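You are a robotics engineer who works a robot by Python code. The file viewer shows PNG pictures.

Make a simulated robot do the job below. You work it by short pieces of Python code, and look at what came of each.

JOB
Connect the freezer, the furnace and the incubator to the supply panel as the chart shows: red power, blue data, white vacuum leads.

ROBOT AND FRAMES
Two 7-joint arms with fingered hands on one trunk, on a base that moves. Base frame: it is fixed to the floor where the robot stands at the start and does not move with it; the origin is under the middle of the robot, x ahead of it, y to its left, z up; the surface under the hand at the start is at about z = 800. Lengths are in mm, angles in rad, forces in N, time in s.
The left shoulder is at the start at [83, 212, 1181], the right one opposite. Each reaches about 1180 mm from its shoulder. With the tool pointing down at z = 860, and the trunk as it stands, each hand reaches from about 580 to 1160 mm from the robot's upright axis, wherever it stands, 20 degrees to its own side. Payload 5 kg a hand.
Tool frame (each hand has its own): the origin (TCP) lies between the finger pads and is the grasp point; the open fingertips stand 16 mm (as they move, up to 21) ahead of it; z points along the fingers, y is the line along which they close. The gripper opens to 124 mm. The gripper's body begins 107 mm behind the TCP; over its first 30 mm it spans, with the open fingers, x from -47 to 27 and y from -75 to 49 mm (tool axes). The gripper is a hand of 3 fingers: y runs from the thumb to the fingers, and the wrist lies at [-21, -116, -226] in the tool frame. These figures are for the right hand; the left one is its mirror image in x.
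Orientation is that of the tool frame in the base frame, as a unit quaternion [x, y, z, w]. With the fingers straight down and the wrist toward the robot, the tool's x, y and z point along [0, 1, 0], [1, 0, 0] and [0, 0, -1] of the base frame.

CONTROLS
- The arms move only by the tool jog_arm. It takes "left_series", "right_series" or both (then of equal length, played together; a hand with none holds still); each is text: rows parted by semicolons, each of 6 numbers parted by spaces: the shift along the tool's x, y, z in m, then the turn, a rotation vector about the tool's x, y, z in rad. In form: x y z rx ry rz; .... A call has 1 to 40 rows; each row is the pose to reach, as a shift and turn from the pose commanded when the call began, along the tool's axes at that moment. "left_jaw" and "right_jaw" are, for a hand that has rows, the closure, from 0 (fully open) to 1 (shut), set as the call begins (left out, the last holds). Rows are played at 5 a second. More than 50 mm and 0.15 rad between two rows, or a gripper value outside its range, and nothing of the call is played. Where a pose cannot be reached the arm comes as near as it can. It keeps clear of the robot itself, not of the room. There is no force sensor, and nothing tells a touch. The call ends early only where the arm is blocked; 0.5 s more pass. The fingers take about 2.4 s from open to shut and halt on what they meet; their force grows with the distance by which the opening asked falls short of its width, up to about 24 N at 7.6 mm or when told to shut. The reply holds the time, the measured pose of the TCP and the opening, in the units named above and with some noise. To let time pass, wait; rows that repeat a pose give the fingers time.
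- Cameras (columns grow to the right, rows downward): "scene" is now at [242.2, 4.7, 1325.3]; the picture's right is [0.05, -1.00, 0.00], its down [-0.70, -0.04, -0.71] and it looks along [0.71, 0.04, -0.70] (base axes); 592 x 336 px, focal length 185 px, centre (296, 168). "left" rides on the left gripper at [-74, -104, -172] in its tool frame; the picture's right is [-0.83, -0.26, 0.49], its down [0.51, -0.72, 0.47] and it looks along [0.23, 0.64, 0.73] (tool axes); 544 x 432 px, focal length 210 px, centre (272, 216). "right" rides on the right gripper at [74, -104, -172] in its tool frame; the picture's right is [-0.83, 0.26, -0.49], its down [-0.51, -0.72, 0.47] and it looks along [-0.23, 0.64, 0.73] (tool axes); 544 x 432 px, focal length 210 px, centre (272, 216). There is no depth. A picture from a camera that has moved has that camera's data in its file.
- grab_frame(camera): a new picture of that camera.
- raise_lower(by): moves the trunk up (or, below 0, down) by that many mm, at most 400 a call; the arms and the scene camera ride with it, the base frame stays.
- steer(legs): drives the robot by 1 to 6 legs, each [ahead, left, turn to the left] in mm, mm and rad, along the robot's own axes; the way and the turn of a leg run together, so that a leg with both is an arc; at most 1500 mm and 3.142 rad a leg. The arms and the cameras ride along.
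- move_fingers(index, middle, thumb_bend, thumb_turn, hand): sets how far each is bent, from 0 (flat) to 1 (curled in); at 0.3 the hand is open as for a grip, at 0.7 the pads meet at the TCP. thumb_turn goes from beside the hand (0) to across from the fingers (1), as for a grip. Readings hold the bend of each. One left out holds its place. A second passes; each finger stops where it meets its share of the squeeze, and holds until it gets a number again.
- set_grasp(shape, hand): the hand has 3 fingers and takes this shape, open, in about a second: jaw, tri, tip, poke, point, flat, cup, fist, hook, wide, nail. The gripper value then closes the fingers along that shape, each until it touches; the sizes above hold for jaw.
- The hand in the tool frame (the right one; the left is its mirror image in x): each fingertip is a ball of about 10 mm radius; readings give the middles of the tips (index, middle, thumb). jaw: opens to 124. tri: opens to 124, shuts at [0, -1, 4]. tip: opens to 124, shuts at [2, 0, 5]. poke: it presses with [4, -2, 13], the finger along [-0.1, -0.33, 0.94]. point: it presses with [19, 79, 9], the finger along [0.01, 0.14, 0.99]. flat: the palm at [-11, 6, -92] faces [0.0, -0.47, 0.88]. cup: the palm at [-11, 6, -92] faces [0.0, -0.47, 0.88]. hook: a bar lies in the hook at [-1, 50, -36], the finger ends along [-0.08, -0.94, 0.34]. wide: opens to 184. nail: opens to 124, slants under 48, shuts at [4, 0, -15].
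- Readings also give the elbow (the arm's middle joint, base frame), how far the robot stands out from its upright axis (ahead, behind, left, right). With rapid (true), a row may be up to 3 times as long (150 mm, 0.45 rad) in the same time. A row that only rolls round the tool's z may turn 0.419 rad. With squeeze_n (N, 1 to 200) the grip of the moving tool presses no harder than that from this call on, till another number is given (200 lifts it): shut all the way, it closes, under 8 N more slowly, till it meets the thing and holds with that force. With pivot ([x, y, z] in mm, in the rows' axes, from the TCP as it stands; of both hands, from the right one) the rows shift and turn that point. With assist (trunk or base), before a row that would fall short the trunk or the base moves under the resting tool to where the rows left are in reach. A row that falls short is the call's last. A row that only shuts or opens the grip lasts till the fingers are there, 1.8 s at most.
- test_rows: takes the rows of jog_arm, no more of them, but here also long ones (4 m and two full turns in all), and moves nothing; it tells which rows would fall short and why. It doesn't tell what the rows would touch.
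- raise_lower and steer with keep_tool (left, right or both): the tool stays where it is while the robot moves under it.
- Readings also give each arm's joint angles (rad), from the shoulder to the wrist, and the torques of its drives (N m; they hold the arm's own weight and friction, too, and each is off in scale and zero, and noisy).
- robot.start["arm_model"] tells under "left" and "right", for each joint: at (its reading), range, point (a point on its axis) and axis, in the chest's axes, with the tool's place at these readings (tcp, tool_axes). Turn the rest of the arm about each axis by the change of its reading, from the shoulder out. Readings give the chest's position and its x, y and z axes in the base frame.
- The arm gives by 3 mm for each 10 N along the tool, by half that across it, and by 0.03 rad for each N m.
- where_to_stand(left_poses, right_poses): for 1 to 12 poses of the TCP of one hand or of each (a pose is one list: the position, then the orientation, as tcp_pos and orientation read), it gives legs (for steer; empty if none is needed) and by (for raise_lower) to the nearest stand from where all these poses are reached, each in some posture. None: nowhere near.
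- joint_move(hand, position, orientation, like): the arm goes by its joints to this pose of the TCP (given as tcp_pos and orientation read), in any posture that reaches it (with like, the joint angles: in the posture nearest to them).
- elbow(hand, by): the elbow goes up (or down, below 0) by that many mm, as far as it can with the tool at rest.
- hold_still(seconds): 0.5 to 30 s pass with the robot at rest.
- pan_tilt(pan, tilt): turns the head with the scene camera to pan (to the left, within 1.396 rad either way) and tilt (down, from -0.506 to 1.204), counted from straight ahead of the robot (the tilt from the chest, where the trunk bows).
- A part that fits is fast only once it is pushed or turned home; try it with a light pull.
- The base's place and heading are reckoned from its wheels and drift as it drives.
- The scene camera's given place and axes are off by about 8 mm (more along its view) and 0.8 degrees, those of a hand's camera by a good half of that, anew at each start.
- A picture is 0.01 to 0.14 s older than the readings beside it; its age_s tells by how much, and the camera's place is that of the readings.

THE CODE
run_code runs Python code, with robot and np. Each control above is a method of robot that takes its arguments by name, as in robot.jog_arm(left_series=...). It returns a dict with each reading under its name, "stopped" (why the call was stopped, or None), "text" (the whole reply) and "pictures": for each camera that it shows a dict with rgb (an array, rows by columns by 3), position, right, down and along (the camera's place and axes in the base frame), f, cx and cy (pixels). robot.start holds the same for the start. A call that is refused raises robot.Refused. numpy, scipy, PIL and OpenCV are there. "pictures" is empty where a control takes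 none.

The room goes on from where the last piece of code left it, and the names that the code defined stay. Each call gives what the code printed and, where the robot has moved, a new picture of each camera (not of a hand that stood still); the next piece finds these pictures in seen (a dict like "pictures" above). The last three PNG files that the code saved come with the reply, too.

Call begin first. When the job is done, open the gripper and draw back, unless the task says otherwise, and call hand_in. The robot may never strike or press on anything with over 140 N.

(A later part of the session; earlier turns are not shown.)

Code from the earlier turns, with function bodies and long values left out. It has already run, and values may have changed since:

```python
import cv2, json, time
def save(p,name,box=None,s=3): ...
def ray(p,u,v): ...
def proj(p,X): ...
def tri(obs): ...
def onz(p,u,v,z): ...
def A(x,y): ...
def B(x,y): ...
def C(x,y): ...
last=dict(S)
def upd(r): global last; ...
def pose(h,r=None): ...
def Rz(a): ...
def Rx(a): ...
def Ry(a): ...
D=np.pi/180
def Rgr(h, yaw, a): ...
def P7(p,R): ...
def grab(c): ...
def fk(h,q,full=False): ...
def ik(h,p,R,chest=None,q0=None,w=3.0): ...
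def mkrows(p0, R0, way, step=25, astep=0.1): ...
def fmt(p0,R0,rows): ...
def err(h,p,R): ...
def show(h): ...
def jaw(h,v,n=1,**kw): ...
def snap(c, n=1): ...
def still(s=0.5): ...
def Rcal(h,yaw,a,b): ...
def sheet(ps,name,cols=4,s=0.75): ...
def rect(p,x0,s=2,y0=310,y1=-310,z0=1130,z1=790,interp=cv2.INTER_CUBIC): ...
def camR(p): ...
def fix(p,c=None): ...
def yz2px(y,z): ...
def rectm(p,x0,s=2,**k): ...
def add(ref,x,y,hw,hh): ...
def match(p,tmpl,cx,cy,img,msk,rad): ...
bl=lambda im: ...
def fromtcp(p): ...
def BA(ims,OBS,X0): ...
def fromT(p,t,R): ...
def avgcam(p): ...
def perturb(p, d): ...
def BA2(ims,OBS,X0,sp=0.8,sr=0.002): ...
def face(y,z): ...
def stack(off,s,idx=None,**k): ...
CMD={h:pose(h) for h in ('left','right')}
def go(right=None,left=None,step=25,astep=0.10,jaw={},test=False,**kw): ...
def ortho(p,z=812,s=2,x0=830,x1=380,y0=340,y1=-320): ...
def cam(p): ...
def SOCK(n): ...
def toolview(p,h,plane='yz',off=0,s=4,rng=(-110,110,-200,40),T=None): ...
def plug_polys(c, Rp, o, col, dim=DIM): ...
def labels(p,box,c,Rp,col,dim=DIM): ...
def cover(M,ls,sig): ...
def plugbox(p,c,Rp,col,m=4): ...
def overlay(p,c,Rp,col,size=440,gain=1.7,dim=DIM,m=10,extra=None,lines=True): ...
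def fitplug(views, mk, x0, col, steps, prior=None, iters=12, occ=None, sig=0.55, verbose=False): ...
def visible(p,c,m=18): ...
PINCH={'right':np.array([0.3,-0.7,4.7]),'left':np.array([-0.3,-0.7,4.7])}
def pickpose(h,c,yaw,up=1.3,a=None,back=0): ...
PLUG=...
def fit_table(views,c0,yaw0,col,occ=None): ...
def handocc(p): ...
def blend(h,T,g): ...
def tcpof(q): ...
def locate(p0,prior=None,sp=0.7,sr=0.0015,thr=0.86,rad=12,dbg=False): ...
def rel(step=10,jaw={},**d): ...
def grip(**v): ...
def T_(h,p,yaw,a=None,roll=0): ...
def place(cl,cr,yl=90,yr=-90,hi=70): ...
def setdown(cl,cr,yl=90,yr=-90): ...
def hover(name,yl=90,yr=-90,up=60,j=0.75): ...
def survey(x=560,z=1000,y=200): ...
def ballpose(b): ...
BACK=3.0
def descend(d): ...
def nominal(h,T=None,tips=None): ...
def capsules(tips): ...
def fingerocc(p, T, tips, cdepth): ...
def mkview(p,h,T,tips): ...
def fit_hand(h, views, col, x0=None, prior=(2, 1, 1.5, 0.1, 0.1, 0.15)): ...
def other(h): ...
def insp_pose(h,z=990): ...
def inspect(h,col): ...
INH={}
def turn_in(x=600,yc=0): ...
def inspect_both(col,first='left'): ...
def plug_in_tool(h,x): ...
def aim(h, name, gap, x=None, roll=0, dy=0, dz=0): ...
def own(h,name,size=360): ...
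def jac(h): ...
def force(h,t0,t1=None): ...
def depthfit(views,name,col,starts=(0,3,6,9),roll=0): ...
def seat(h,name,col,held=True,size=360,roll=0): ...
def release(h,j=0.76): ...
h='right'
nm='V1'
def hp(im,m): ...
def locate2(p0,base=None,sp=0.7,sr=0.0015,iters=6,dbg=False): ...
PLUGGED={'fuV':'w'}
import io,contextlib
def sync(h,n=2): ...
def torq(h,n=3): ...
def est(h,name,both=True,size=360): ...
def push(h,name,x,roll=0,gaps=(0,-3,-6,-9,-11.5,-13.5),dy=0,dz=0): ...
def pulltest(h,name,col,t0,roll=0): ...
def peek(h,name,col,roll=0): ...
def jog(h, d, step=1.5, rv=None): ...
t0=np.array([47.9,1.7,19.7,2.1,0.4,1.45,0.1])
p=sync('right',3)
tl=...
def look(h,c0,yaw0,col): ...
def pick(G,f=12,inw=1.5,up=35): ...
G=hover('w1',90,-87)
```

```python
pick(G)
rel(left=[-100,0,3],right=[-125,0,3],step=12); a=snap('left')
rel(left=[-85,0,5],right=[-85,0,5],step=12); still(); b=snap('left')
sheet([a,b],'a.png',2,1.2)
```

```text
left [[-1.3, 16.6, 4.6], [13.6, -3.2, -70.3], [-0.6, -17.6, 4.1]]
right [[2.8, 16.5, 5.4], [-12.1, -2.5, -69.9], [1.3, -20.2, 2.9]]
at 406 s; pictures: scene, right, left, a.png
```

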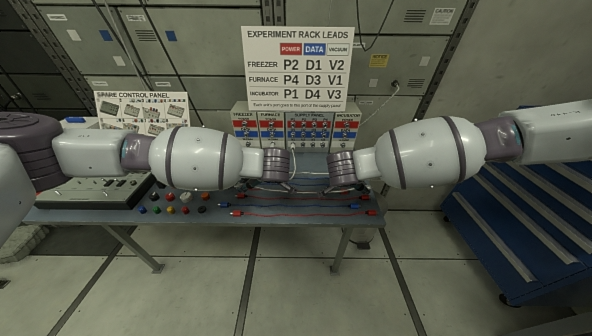

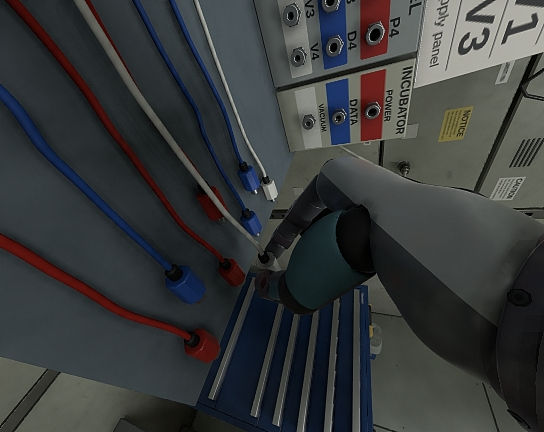

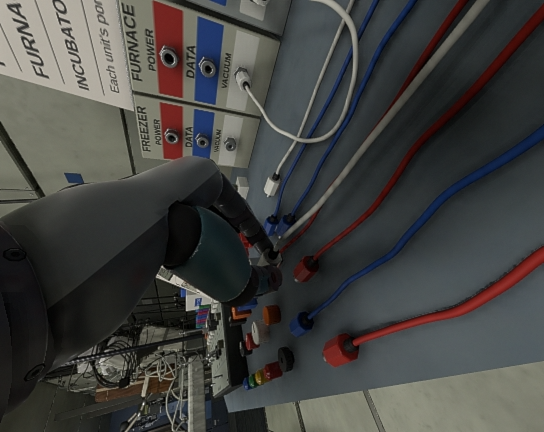

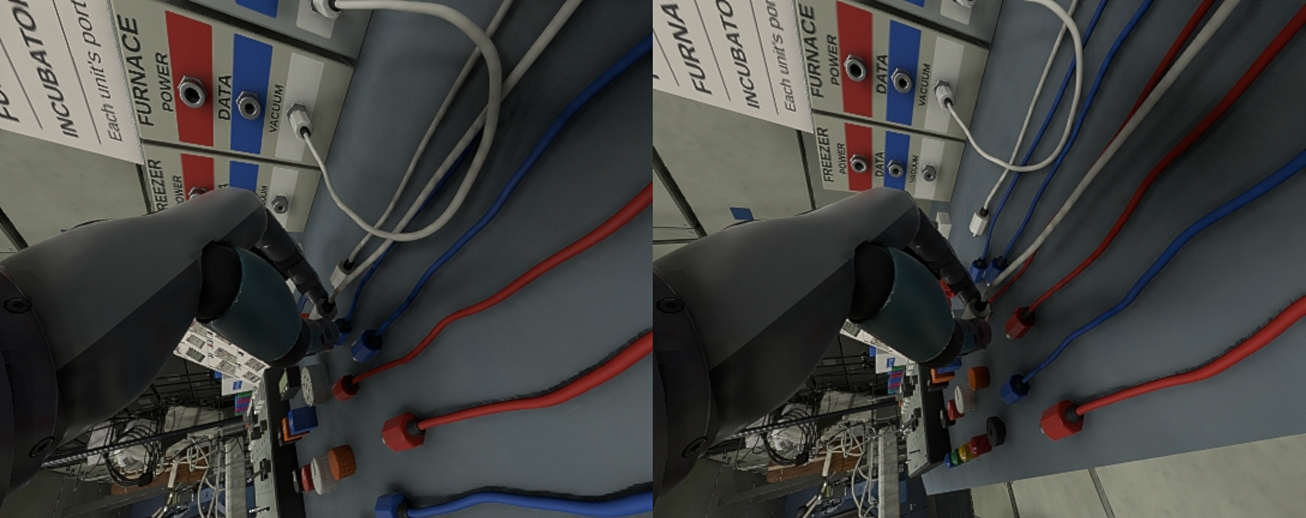

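```python
def lineup(h,name,wait,roll=0):
    go(**{h:aim(h,name,70,roll=roll,dz=35),other(h):(wait[0]+[-20,0,30],wait[1])},step=20,astep=0.08)
    go(**{h:aim(h,name,30,roll=roll,dz=3),other(h):wait},step=15); still(); sync(h)
    go(**{h:aim(h,name,8,roll=roll)},step=8); still(0.8)
    x1,tl=est(h,name)
    go(**{h:aim(h,name,3,x1,roll)},step=3); still()
    x2,tl=est(h,name)
    return (x1+x2)/2,tl
def insert(h,name,x,roll=0,dy=0,dz=0):
    col=INH[h]['col']; go(**{h:aim(h,name,2,x,roll,dy,dz)},step=2); t0=torq(h,2); sync(h)
    line=aim(h,name,0,x,roll,dy,dz)[0]; e=line-CMD[h][0]; e[0]=0; firm=False; done=0; tl=[]; s=1 if h=='right' else -1
    for i in range(18):
        jog(h,np.array([2.0,0,0])+e+(np.array([0,-0.15*s,-0.25]) if i>0 else 0),step=1.3); f=force(h,t0,torq(h,1))
        p=locate2(snap(h,2)); T=tcpof(p); adv=T[0][0]-line[0]; e=np.clip((line-T[0])*0.8,-1.5,1.5); e[0]=0
        msg='adv %.1f lag %.1f e %s f %s'%(adv,CMD[h][0][0]-T[0][0],e[1:].round(1),f)
        if adv<2.5 and f[0]>11.5: print(msg,'BLOCKED'); jog(h,[-(CMD[h][0][0]-line[0])-3,0,0],step=2); return False,t0,tl
        if adv>5 and not firm: grip(**{h:1.0},squeeze_n=18); firm=True
        if adv>6:
            tips=np.array(last[h+'_fingertips']); vs=[mkview(p,h,T,tips)]; q=locate2(snap(other(h),2))
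            if visible(q,SOCK(name)-[30,0,0],5): vq=mkview(q,h,T,tips); vq['occ']=vq['occ']*handocc(q); vs.append(vq)
            with contextlib.redirect_stdout(io.StringIO()): xx,mk=depthfit(vs,name,col,starts=(0,3,6),roll=roll*D)
            msg+=' gap %.1f tilt %s'%(xx[0],(xx[1:3]/D).round(1)); tl=[overlay(v,*mk(xx,v)[:2],col,300) for v in vs]
            e=np.clip(np.array([0,xx[2],-xx[1]])*20*0.7,-1,1)*0.6+0.4*e
            if xx[0]<1.4 and f[0]>13: done+=1
        print(msg)
        if done>=2 or f[0]>19 or adv>15.5: break
    lag=CMD[h][0]-T[0]; jog(h,-lag*0.9,step=2); still(); sync(h)
    return done>0,t0,tl
def finish(h,name,t0,roll=0):
    col=INH[h]['col']; grip(**{h:1.0},squeeze_n=5); fs=[]
    for i in range(2): jog(h,[-2,0,0]); fs.append(force(h,t0,torq(h,1)).tolist())
    print('pull',fs); g,tl=peek(h,name,col,roll*D)
    if g<1.8:
        jog(h,[2,0,0]); release(h); PLUGGED[name]=col
    return g,tl
rel(left=[0,-12,75],right=[0,12,75],step=15)
turn_in(580,-20)
inspect_both('w','right')
h='right';nm='inV'
x,tl=lineup(h,nm,T_('left',[715,-60,885],0))
sheet(tl,'a.png',2,1)
```

```text
left n [21, 273] [-2.7 18.3  6.6] [ -1.1 -16.2   2.8]
left in hand [-1.4 -0.6 -1.4] [ 7.  -5.1 -0.2] pin [20.5 -0.8  0.6] sd [0.69 0.47 0.38] [1.3 1.2 1.7] [7.9]
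left in hand [ 0.8 -1.  -2.2] [ 7.6 -5.   2.8] pin [22.6 -0.  -0.2] sd [0.15 0.1  0.07] [0.8 0.3 0.3] [ 9.3 21.8]
right n [273, 23] [ 3.  16.3  4.9] [  0.8 -19.1   3. ]
right in hand [-0.4 -1.7 -1.7] [-0.  -8.3  1. ] pin [21.4 -1.3  1.5] sd [0.76 0.51 0.52] [1.3 1.4 1.4] [18.6]
right in hand [ 0.3 -1.6 -2.7] [-1.9 -5.8 -0.3] pin [22.2 -1.6 -0.5] sd [0.12 0.09 0.06] [0.8 0.2 0.3] [17.4 18.2]
right n [88] change [-0.1  0.1 -0.2] [-0.1 -2.3 -0.3] pin [-0.1 -0.   0.7] tip-mouth [-8.3  0.3  1.4] axis [ 1.   -0.    0.04]
right n [83] change [-0.1  0.1 -0.3] [-0.7 -2.4 -0.4] pin [-0.1 -0.1  0.6] tip-mouth [-3.   0.1  0.4] axis [ 1. -0.  0.]
at 435 s; pictures: scene, right, left, b.png, a.png
```

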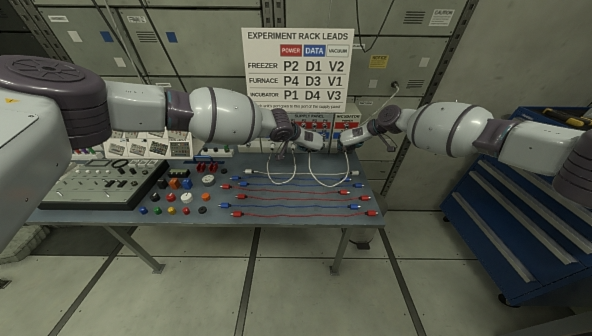

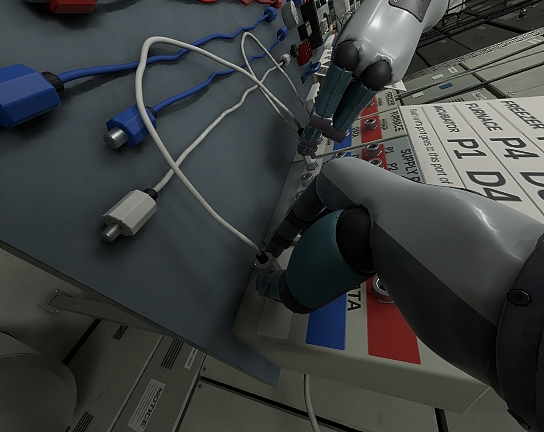

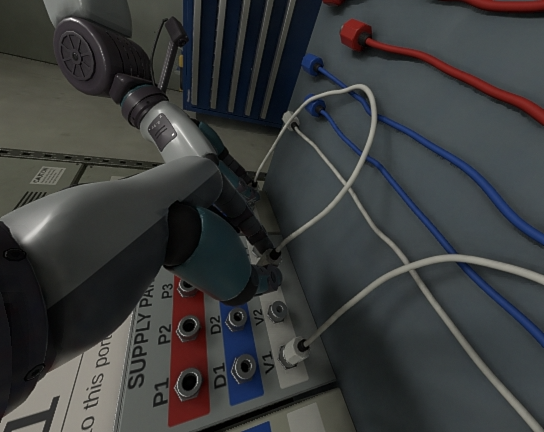

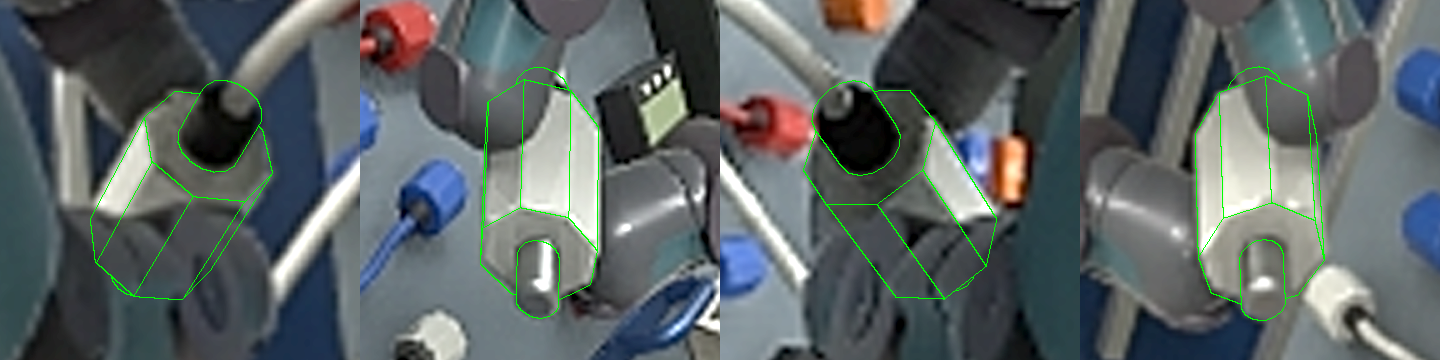

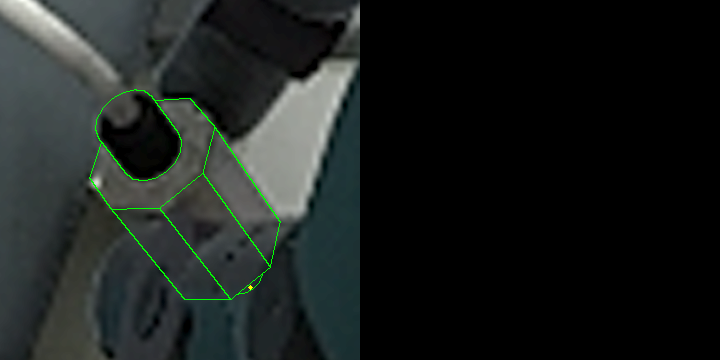

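```python
ok,t0,tl=insert(h,nm,x)
if ok:
    g,t2=finish(h,nm,t0); tl+=t2
if tl: sheet([cv2.resize(t,(300,300)) for t in tl],'a.png',4,1)
```

```text
adv -0.0 lag 0.1 e [ 0.  -0.2] f [ 0.5  0.1 -0.3]
adv 1.5 lag 0.6 e [-0.3  0. ] f [ 2.  -0.6 -0.5]
adv 3.3 lag 0.8 e [ 0.1 -0.1] f [ 3.  -0.7  0. ]
adv 5.2 lag 0.9 e [ 0.4 -0. ] f [ 5.2 -1.7 -0.5]
adv 5.7 lag 2.4 e [0.7 0.1] f [ 4.9 -1.3 -0.5]
adv 6.9 lag 3.1 e [0.2 0.1] f [ 8.2 -1.1 -0.9] gap 5.7 tilt [-1.1  2.1]
adv 7.7 lag 4.4 e [-0.  -0.2] f [10.5  0.  -1.8] gap 5.1 tilt [-0.6  1.3]
adv 10.5 lag 3.5 e [-0.1 -0.3] f [ 9.4 -1.  -1.7] gap 1.9 tilt [-0.9  0.9]
adv 12.2 lag 3.9 e [-0.2 -0.2] f [10.  -0.9 -2.1] gap 0.5 tilt [-1.2  0.6]
adv 12.7 lag 5.3 e [-0.3 -0.5] f [12.7 -2.  -2.8] gap 0.4 tilt [ 0.1 -0. ]
adv 13.4 lag 6.7 e [-0.6 -0.7] f [15.4 -1.2 -3.5] gap 0.0 tilt [ 0.8 -0.4]
adv 13.9 lag 8.1 e [-0.6 -0.8] f [19.7 -1.4 -3.6] gap -0.1 tilt [ 0.5 -0.5]
pull [[4.0, -2.8, 1.3], [-1.2, -1.8, 2.5]]
lag [-2.3  0.3  0.4]
inV gap 0.3 +- 0.53 tilt [ 0.8 -0.5] roll -2 off [0.1 0.1] [9.1]
at 462 s; pictures: scene, right, a.png
```

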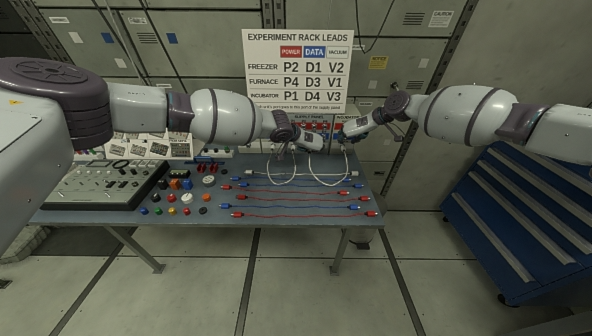

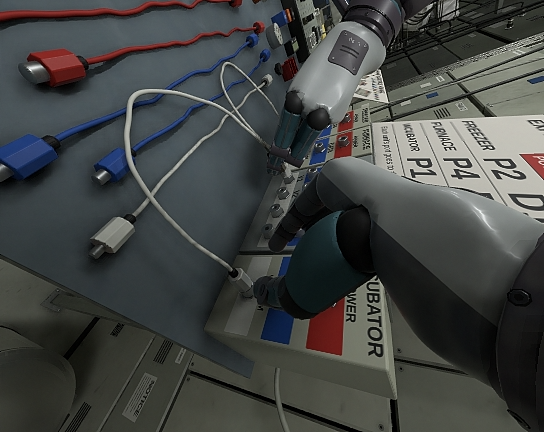

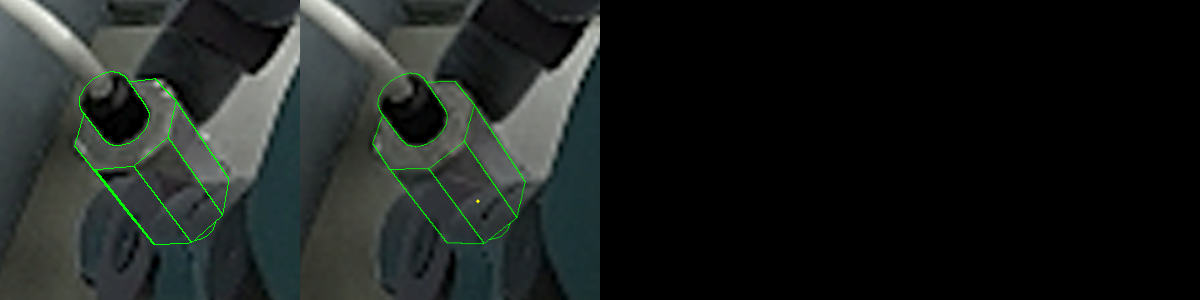

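```python
def finish(h,name,t0,roll=0):
    col=INH[h]['col']; grip(**{h:1.0},squeeze_n=5); fs=[]
    for i in range(3): jog(h,[-2,0,0]); fs.append(float(force(h,t0,torq(h,1))[0]))
    print('pull',fs); g,tl=peek(h,name,col,roll*D)
    if g<1.8:
        jog(h,[2.5,0,0]); release(h); PLUGGED[name]=col
    return g,tl
def plug(h,name,wait,roll=0):
    x,tl=lineup(h,name,wait,roll)
    ok,t0,t1=insert(h,name,x,roll); g=9
    if ok: g,t1=finish(h,name,t0,roll)
    sheet([cv2.resize(t,(300,300)) for t in tl+t1],name+'.png',4,1)
    STATE[name]=dict(x=x,t0=t0,ok=ok,g=g)
    print('==',name,'OK' if name in PLUGGED else 'NOT DONE')
    return name in PLUGGED
STATE={}
plug('left','V3',T_('right',[730,-250,925],0))
```

```text
left n [188, 50] change [-0.1  0.2 -0.1] [ 0.9 -2.6 -0.4] pin [-0.1  0.1  0.8] tip-mouth [-8.5 -0.4  0.8] axis [ 1.   -0.01  0.04]
left n [174, 50] change [-0.1  0.2 -0.2] [-0.4 -2.4 -0.6] pin [-0.1 -0.1  0.7] tip-mouth [-3.6  0.1 -0.1] axis [ 1. -0. -0.]
adv -0.1 lag 1.2 e [-0.4 -0.1] f [ 1.2 -1.6 -0.7]
adv 2.1 lag 1.1 e [-0.2  0. ] f [ 1.8 -0.9  0.6]
adv 3.3 lag 1.9 e [-0.1  0.2] f [ 5.  -0.3  0.9]
adv 4.6 lag 2.6 e [ 0.2 -0.2] f [ 4.7 -1.6  0.6]
adv 5.2 lag 3.9 e [0.  0.1] f [ 8.3 -1.1 -0.8]
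adv 6.8 lag 4.4 e [-0.5 -0.3] f [ 9.5 -3.  -1.3] gap 5.2 tilt [ 0.6 -1.2]
adv 7.7 lag 5.4 e [-0.6 -0.4] f [12.1 -2.6 -0.5] gap 4.7 tilt [ 0.8 -1.5]
adv 11.0 lag 4.2 e [0.3 0.2] f [ 9.8 -1.7 -0.6] gap 1.2 tilt [0.5 0.9]
adv 11.4 lag 5.8 e [0.2 0.2] f [12.5 -2.1 -2.2] gap 1.1 tilt [0.7 0.8]
adv 12.7 lag 6.4 e [ 0.7 -0. ] f [15.5 -2.  -3.1] gap 0.5 tilt [ 1.  -0.1]
adv 13.3 lag 7.9 e [ 0.7 -0.1] f [18.  -0.6 -4. ] gap 0.7 tilt [ 1.1 -0.3]
pull [1.8, -1.8, -3.0]
lag [-3.1 -0.4  0.6]
V3 gap 0.4 +- 0.29 tilt [ 0.8 -0. ] roll 2 off [ 0. -0.] [6.7 9.9]
== V3 OK
at 495 s; pictures: scene, right, left, V3.png
```

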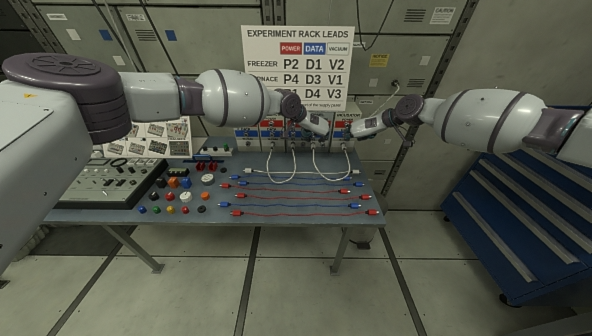

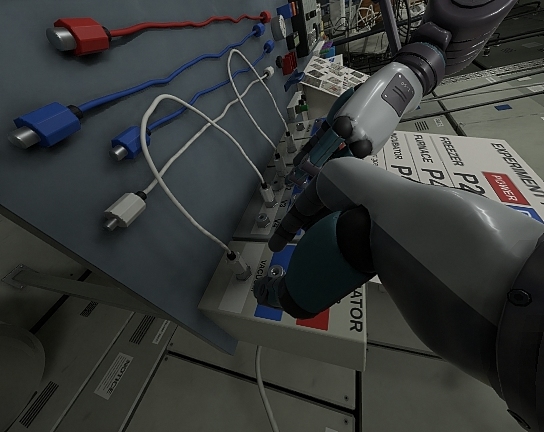

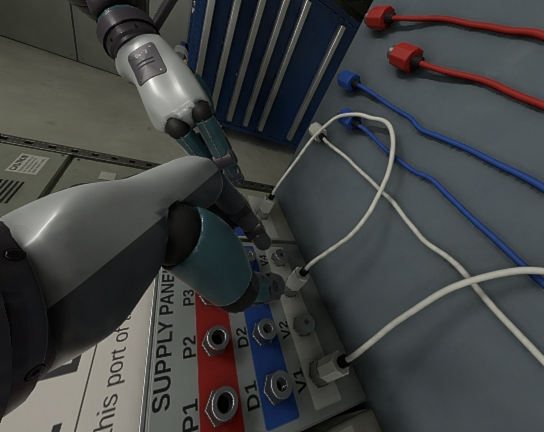

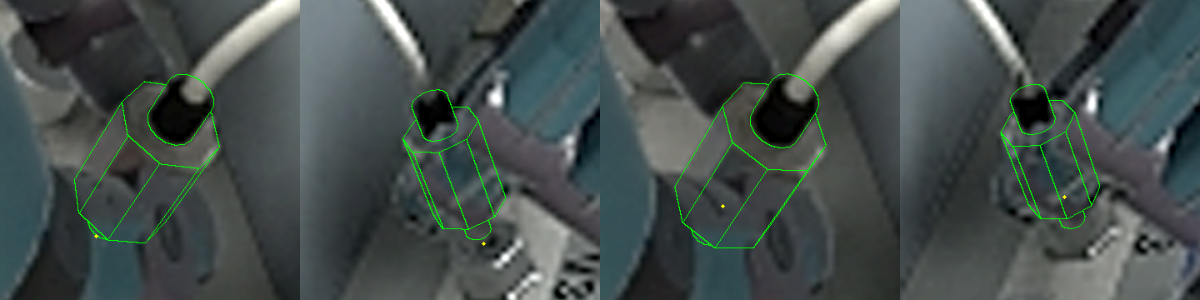

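```python
def backoff():
    L,R_=CMD['left'][0],CMD['right'][0]
    go(left=[T_('left',[660,L[1],max(L[2]+40,990)],0),T_('left',[630,200,1010],45,25)],right=[T_('right',[660,R_[1],max(R_[2]+40,990)],0),T_('right',[630,-230,1010],-45,25)],step=25,astep=0.1)
def survey(x=590,z=1010,y=250):
    go(left=T_('left',[x,y+20,z],80,10),right=T_('right',[x,-y-20,z],-80,10),step=25,astep=0.1); still()
    a=sync('left');b=sync('right')
    o1=ortho(a,810);o2=ortho(b,810); m=660
    o=np.hstack([o1[:,:m],o2[:,m:]]); o=np.clip(o*1.4,0,255).astype(np.uint8)
    for X in range(400,830,50):
        cv2.putText(o,str(X),(m-18,int((830-X)*2)+5),0,0.45,(255,255,0),1)
        for Y in range(-300,340,50): cv2.circle(o,(int((340-Y)*2),int((830-X)*2)),2,(255,255,0),-1)
    for Y in range(-300,340,100): cv2.putText(o,str(Y),(int((340-Y)*2)-15,890),0,0.45,(255,255,0),1)
    save(o,'map.png',s=0.85); return a,b
backoff(); SV=survey()
```

```text
at 502 s; pictures: scene, right, left, map.png
```

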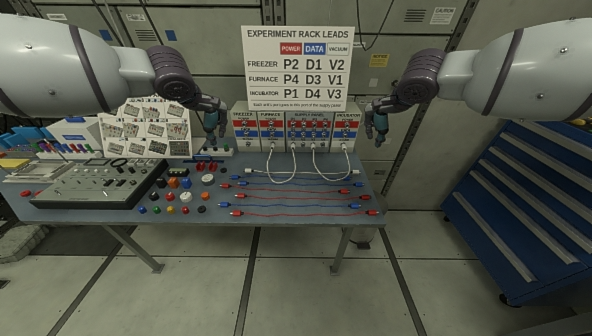

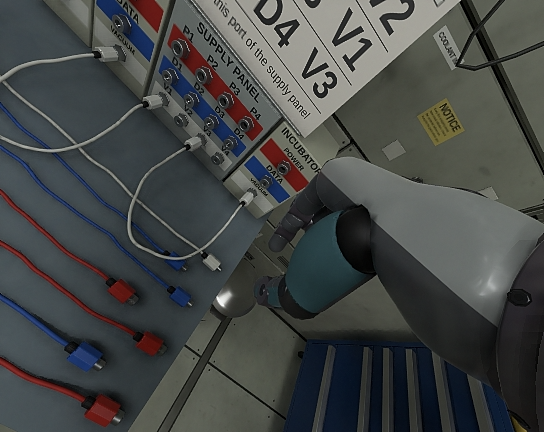

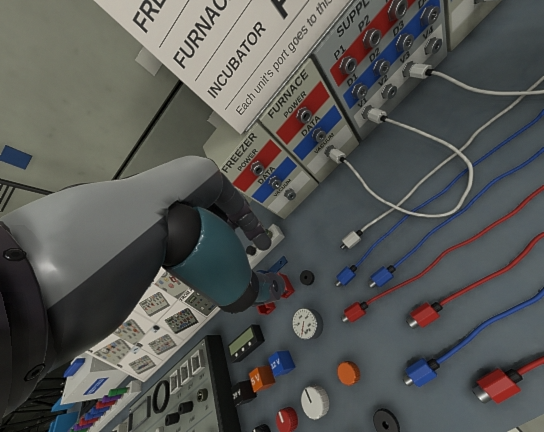

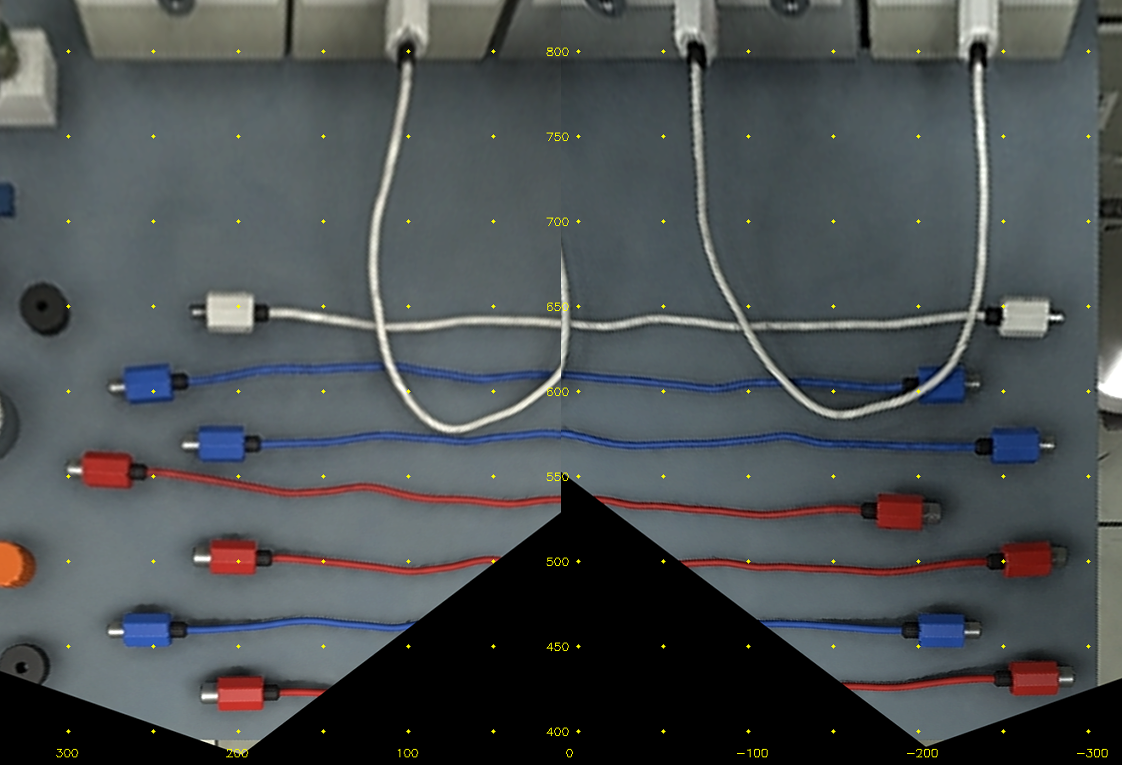

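```python
def descend(d,out={}):
    go(**{h:pickpose(h,c,y,40,back=BACK-out.get(h,0)) for h,(c,y) in d.items()},step=15)
    go(**{h:pickpose(h,c,y,12 if h not in out else 3.5,back=BACK-out.get(h,0)) for h,(c,y) in d.items()},step=10)
    T={}
    for h,(c,y) in d.items():
        PINCH[h]=np.array([1.0 if h=='right' else -0.7,0,4.7])
        T[h]=pickpose(h,c,y,1.3,back=BACK)
    go(**T,step=5)
def close(G,f=12,inw=1.5,up=35):
    grip(**{h:1.0 for h in G},squeeze_n=f); still(0.7)
    rel(**{h:-inw*Rz(G[h][1])[:,0]+[0,0,up] for h in G},step=8)
    for h in G: print(h,last[h+'_fingertips'])
PLUG['w2']=((646,205),(644,-262))
G=hover('w2',90,-90,70)
descend(G,{'right':20}); still()
sheet([overlay(sync(h),G[h][0],Rz(G[h][1]),'w',400,m=30) for h in G],'b.png',2,1)
```

```text
left n 365 plug [646.  204.1 810.1] yaw 88.0 [7.3]
right n 355 plug [ 643.7 -261.6  810.1] yaw -91.2 [21.6]
28.5 31.3
at 510 s; pictures: scene, right, left, a.png, b.png
```

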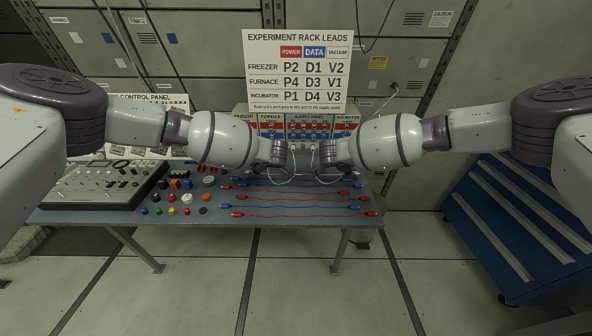

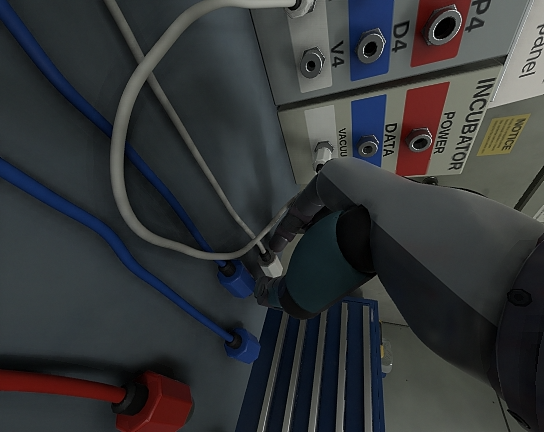

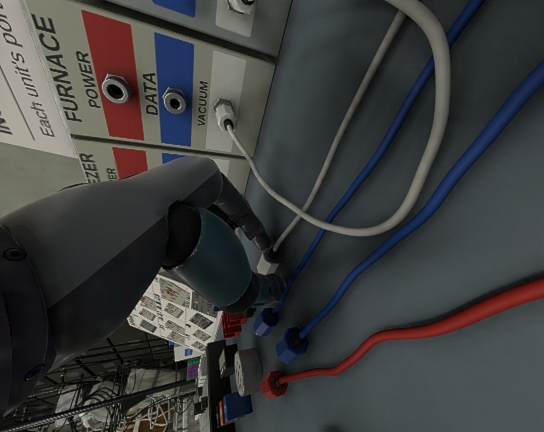

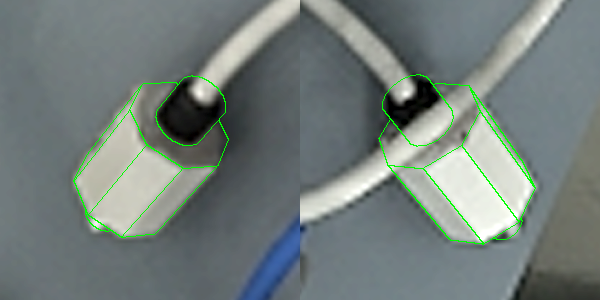

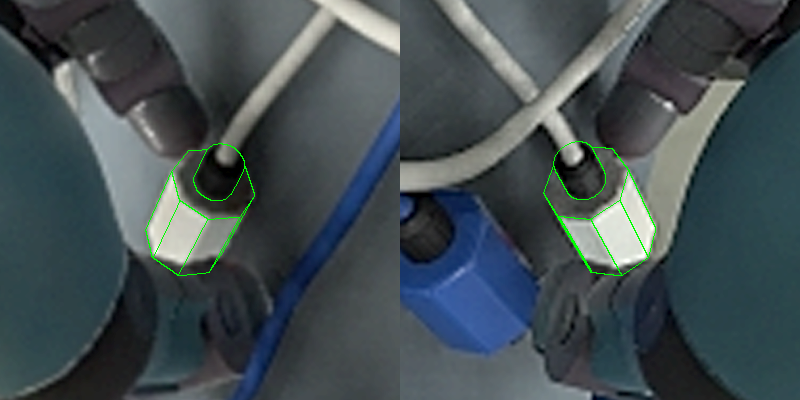

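```python
close(G)
rel(left=[-70,0,3],right=[-70,0,3],step=10); a=snap('right')
rel(left=[-70,0,5],right=[-70,0,5],step=10); still()
sheet([a],'a.png',1,1)
```

```text
left [[-2.1, 15.2, 4.4], [13.5, -2.2, -70.7], [-0.9, -20.0, 3.4]]
right [[3.0, 18.0, 6.0], [-12.4, -3.2, -70.2], [0.7, -17.1, 4.2]]
at 520 s; pictures: scene, right, left, a.png
```

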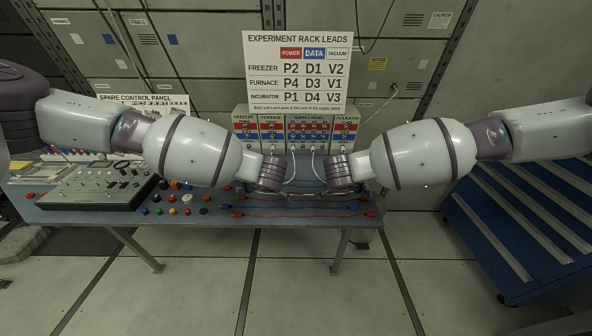

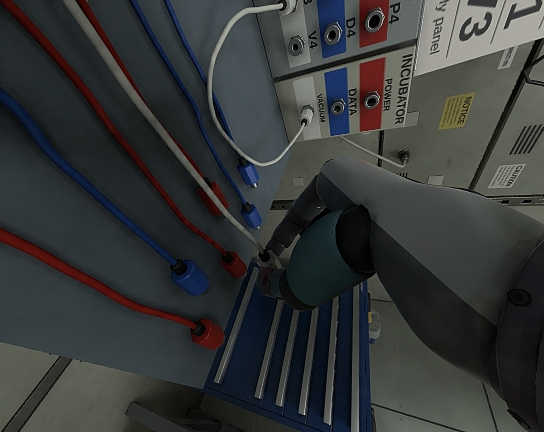

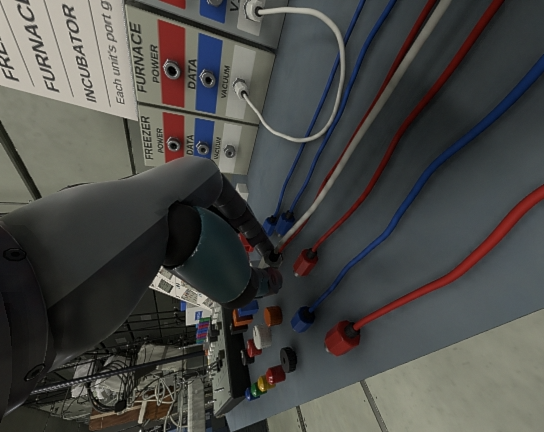

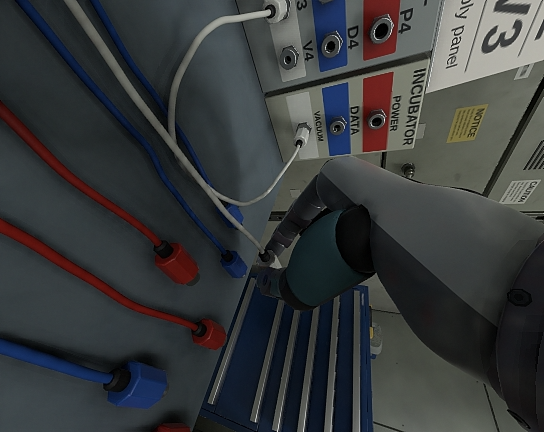

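```python
rel(left=[0,-12,75],right=[0,12,75],step=15)
turn_in(580,-10)
inspect_both('w','right')
h='right';nm='V2'
x,tl=lineup(h,nm,T_('left',[715,160,905],0))
sheet(tl,'a.png',2,1)
```

```text
left n [19, 271] [-3.  16.   6.2] [ -1.1 -18.6   2.7]
left in hand [-0.9  1.6 -1.8] [ 5.4 -5.2  0.3] pin [21.   1.6  0.2] sd [0.66 0.45 0.33] [1.4 1.2 1.7] [12.9]
left in hand [ 1.2  1.  -2.7] [ 2.6 -4.1  1.5] pin [23.2  1.5 -1.2] sd [0.16 0.11 0.07] [0.8 0.3 0.3] [13.4 21.9]
right n [274, 24] [ 2.  17.4  6. ] [  0.4 -17.6   4. ]
right in hand [-0.6 -0.  -1.7] [-1.6 -6.9  3.5] pin [21.2  1.3  0.9] sd [0.69 0.49 0.45] [1.2 1.1 1.3] [15.8]
right in hand [ 0.1 -0.3 -2.5] [-3.3 -4.8  0.8] pin [22.   0.  -0.6] sd [0.11 0.1  0.06] [0.8 0.3 0.3] [15.2 15. ]
right n [195, 279] change [-0.1  0.2 -0.2] [-1.8 -1.7 -0. ] pin [-0.1  0.2  0.4] tip-mouth [-8.4 -0.1 -0. ] axis [ 1.   -0.    0.03]
right n [183, 279] change [-0.2  0.2 -0.3] [-2.6 -1.3  0. ] pin [-0.2  0.2  0.2] tip-mouth [-2.6 -0.3 -0.7] axis [ 1.   -0.   -0.01]
at 551 s; pictures: scene, right, left, b.png, a.png
```

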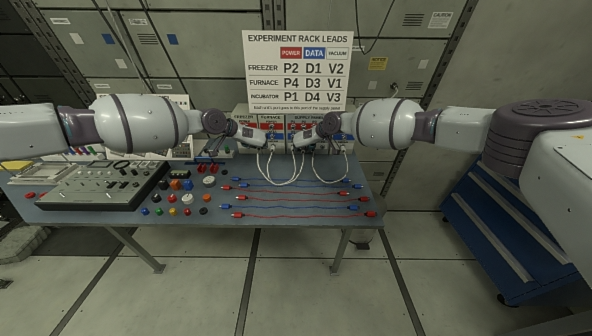

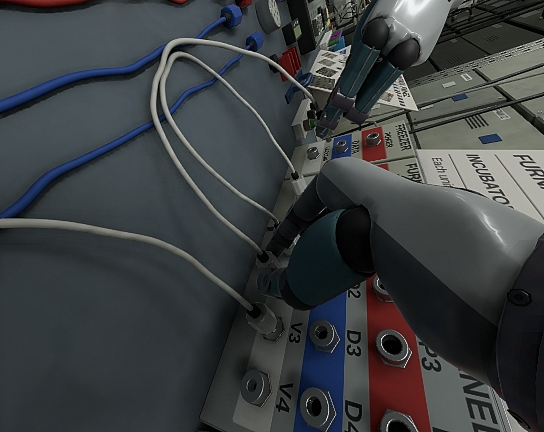

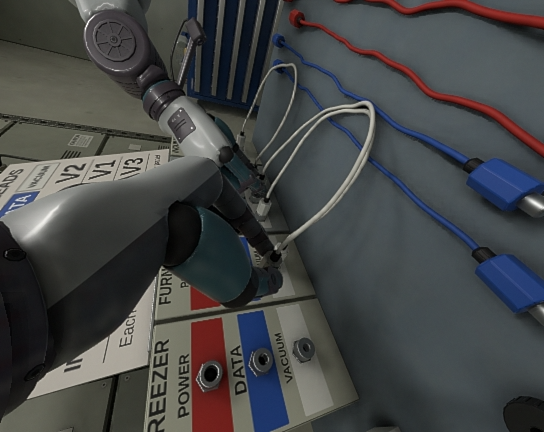

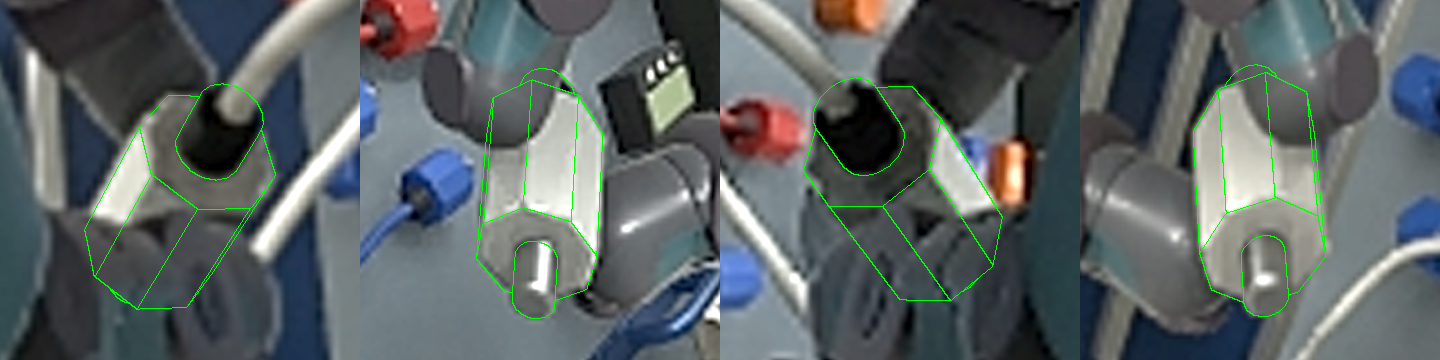

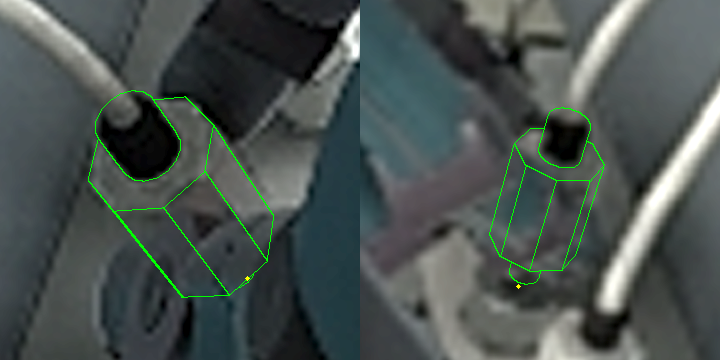

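```python
def release(h,j=0.785):
    grip(**{h:j},squeeze_n=12); still(0.5); tp=np.array(last[h+'_fingertips']); print('open tips',tp[0],tp[2])
    z=CMD[h][1][:,2]
    rel(**{h:-z*20+[0,0,3]},step=4); rel(**{h:-z*45},step=15,jaw={h:0.75})
ok,t0,tl=insert(h,nm,x)
if ok:
    g,t2=finish(h,nm,t0); tl+=t2
if tl: sheet([cv2.resize(t,(300,300)) for t in tl],'a.png',4,1)
```

```text
adv -0.5 lag -0.1 e [0.1 0.1] f [ 0.4  0.9 -0.1]
adv 1.5 lag -0.2 e [ 0.3 -0.3] f [ 1.8  0.2 -0.2]
adv 2.7 lag 0.6 e [ 0.1 -0.1] f [2.1 0.7 0.1]
adv 4.6 lag 0.8 e [ 0.2 -0.2] f [ 3.9  0.5 -0.3]
adv 5.3 lag 2.1 e [-0.  -0.1] f [ 6.3  0.8 -0.2]
adv 6.0 lag 3.3 e [-0.4 -0.1] f [ 9.   1.6 -0.7] gap 5.5 tilt [0.4 0. ]
adv 6.8 lag 4.5 e [-0.3  0.3] f [11.2  1.  -1.5] gap 5.1 tilt [-0.6  0.2]
adv 10.2 lag 3.2 e [-0.3  0.2] f [ 8.6  0.4 -1.2] gap 1.7 tilt [-0.1  0.2]
adv 11.3 lag 4.1 e [-0.2  0.2] f [11.8  0.6 -1.7] gap 0.6 tilt [0.5 0.6]
adv 11.6 lag 5.8 e [-0.3  0.1] f [14.4  1.6 -2. ] gap 0.4 tilt [0.3 0.2]
adv 12.2 lag 7.2 e [-0.5 -0.1] f [17.8  1.4 -2.2] gap 0.3 tilt [ 0.3 -0.1]
pull [1.9, -2.0, -4.2]
lag [-3.5  0.4  0.3]
V2 gap 0.9 +- 0.27 tilt [0.2 0.1] roll -4 off [0. 0.] [8.6 5.8]
open tips [ 1.3 22.5  4.8] [  0.5 -24.1   4.6]
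at 577 s; pictures: scene, right, a.png
```

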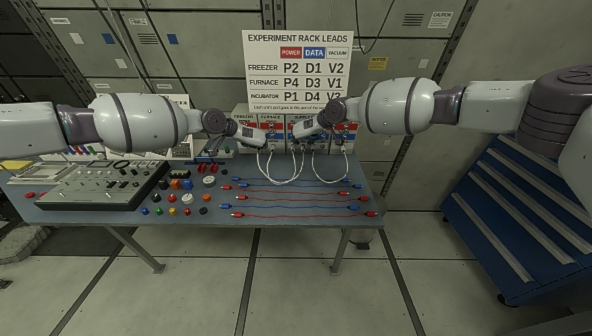

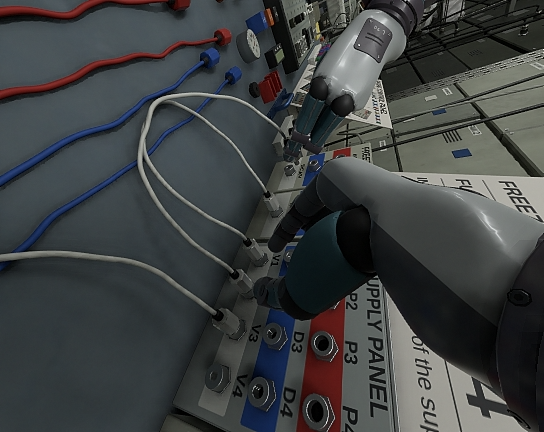

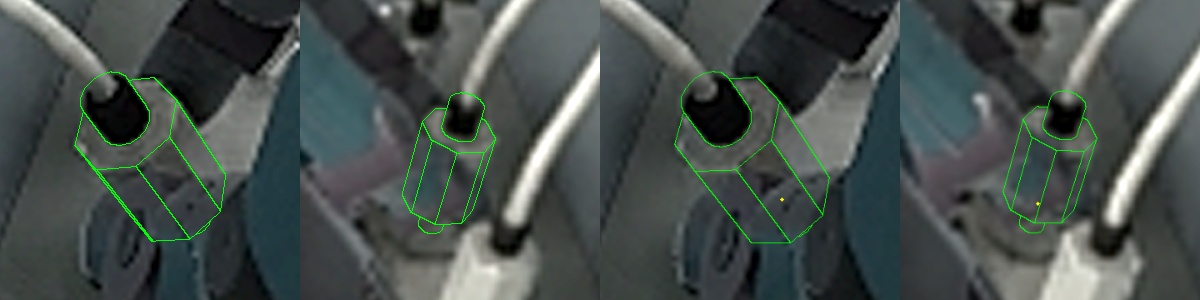

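```python
if plug('left','frV',T_('right',[730,70,925],0)):
    backoff(); SV=survey()
```

```text
left n [79, 251] change [-0.  -0.3  0.1] [ 0.4 -0.7 -0.1] pin [-0.  -0.3  0.4] tip-mouth [-8.  -1.1  1. ] axis [ 1.   -0.    0.01]
left n [71, 251] change [-0.1 -0.1  0. ] [ 1.5  0.2 -0. ] pin [-0.1 -0.1 -0. ] tip-mouth [-2.7  0.5 -0.9] axis [ 1.   -0.   -0.02]
adv -0.5 lag 0.4 e [0.1 0.1] f [-1.5 -0.1  1.5]
adv 1.6 lag 0.3 e [0.1 0.1] f [ 1.6 -0.4  0.1]
adv 2.7 lag 1.1 e [-0.2  0.2] f [1.5 0.3 1.3]
adv 3.9 lag 2.0 e [-0.2  0.1] f [3.4 1.2 1. ]
adv 5.2 lag 2.7 e [-0.3 -0.1] f [5.4 0.5 0.4]
adv 6.3 lag 3.5 e [-0.1  0.1] f [ 7.8 -0.2  0.3] gap 3.1 tilt [0.  0.4]
adv 7.6 lag 4.3 e [ 0.2 -0.2] f [9.1 0.3 1.3] gap 4.1 tilt [ 1.6 -0. ]
adv 10.4 lag 3.5 e [0.5 0.1] f [ 7.6 -0.1  0.1] gap 1.4 tilt [0.7 0.5]
adv 11.9 lag 4.0 e [0.3 0.3] f [ 9.9  0.4 -0.4] gap -0.2 tilt [0.6 0. ]
adv 12.2 lag 5.7 e [0.4 0.3] f [14.2  0.8 -1. ] gap 0.0 tilt [0.5 0. ]
adv 13.2 lag 6.6 e [ 0.5 -0.2] f [16.8 -0.2 -3.5] gap 0.5 tilt [0.6 0.1]
pull [0.6, -3.3, -5.5]
lag [-2.8  0.2  0.5]
frV gap -0.4 +- 0.55 tilt [0.4 0.5] roll 1 off [ 0. -0.] [6.1 9.7]
open tips [-2.5 23.4  5.3] [  0.4 -24.3   3.6]
== frV OK
at 619 s; pictures: scene, right, left, frV.png, map.png
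```

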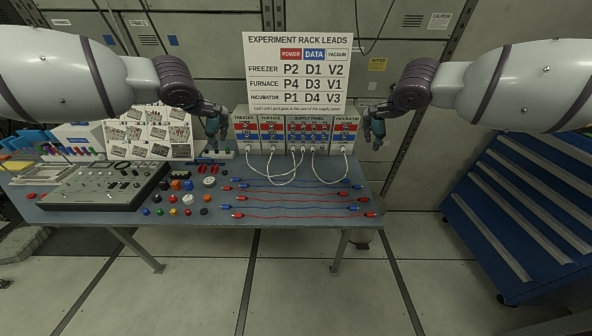

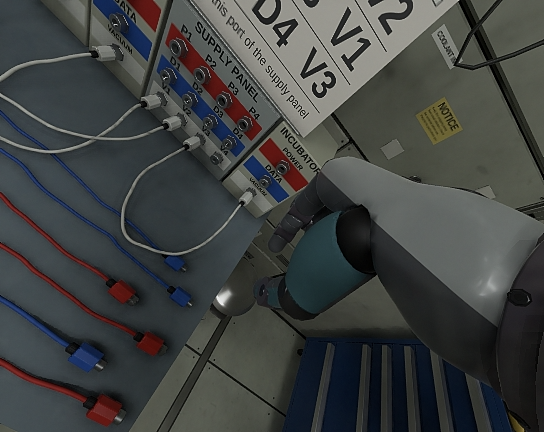

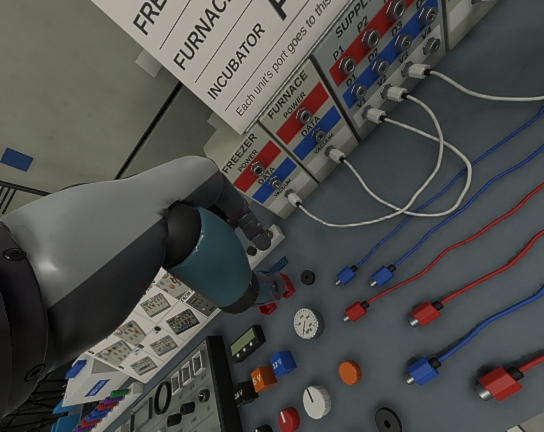

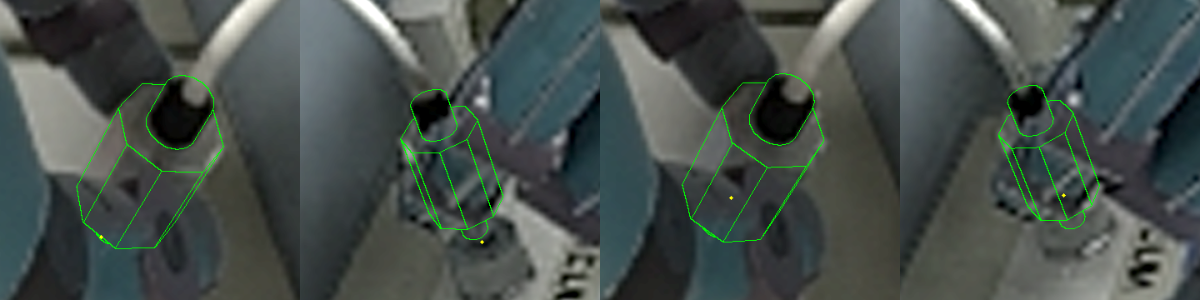

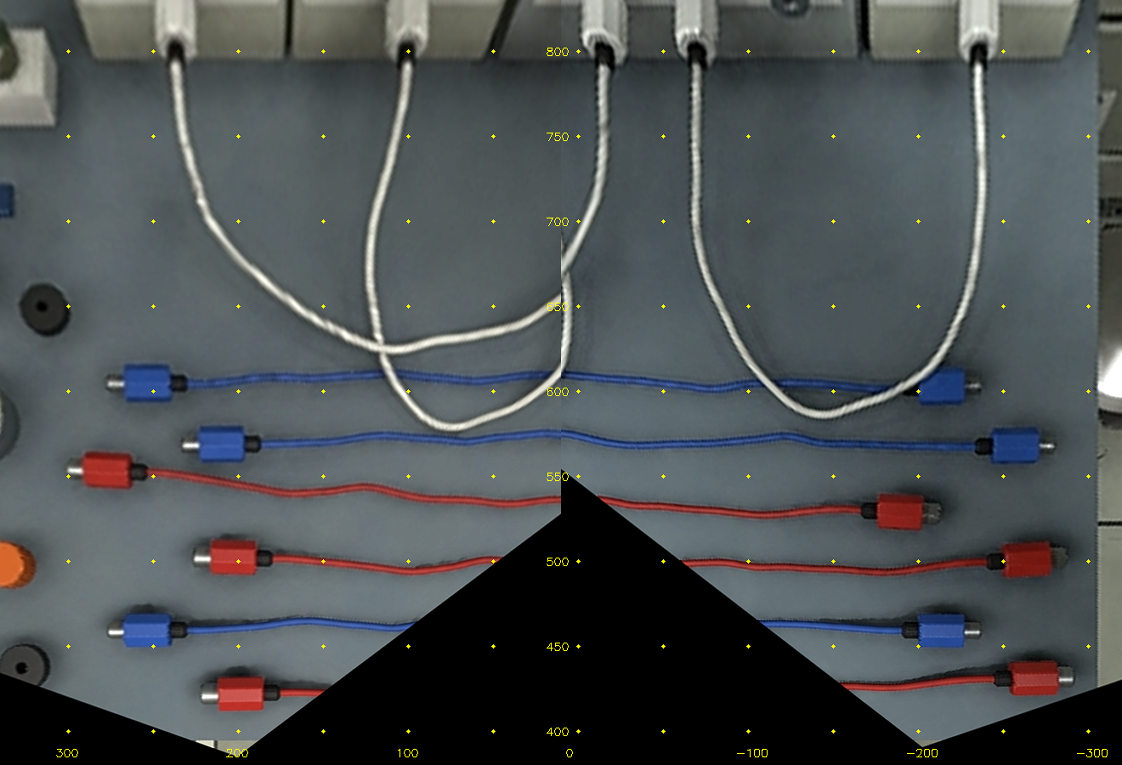

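```python
PLUG['b1']=((604,252),(603,-213))
G=hover('b1',93,-90,70)
descend(G,{'right':32}); still()
sheet([overlay(sync(h),G[h][0],Rz(G[h][1]),'b',400,m=30) for h in G],'b.png',2,1)
print(last['right_fingertips'],err('right',*CMD['right']))
```

```text
left n 356 plug [604.4 251.6 810.1] yaw 88.3 [5.1]
right n 346 plug [ 602.8 -212.3  810.1] yaw -89.2 [17.6]
29.4 28.9
[[1.3, 24.8, 5.3], [-13.3, -5.3, -57.3], [-0.7, -26.5, 3.3]] (array([ 0.1, -0.6,  1. ]), array([-0.002, -0.001,  0.   ]))
at 629 s; pictures: scene, right, left, a.png, b.png
```

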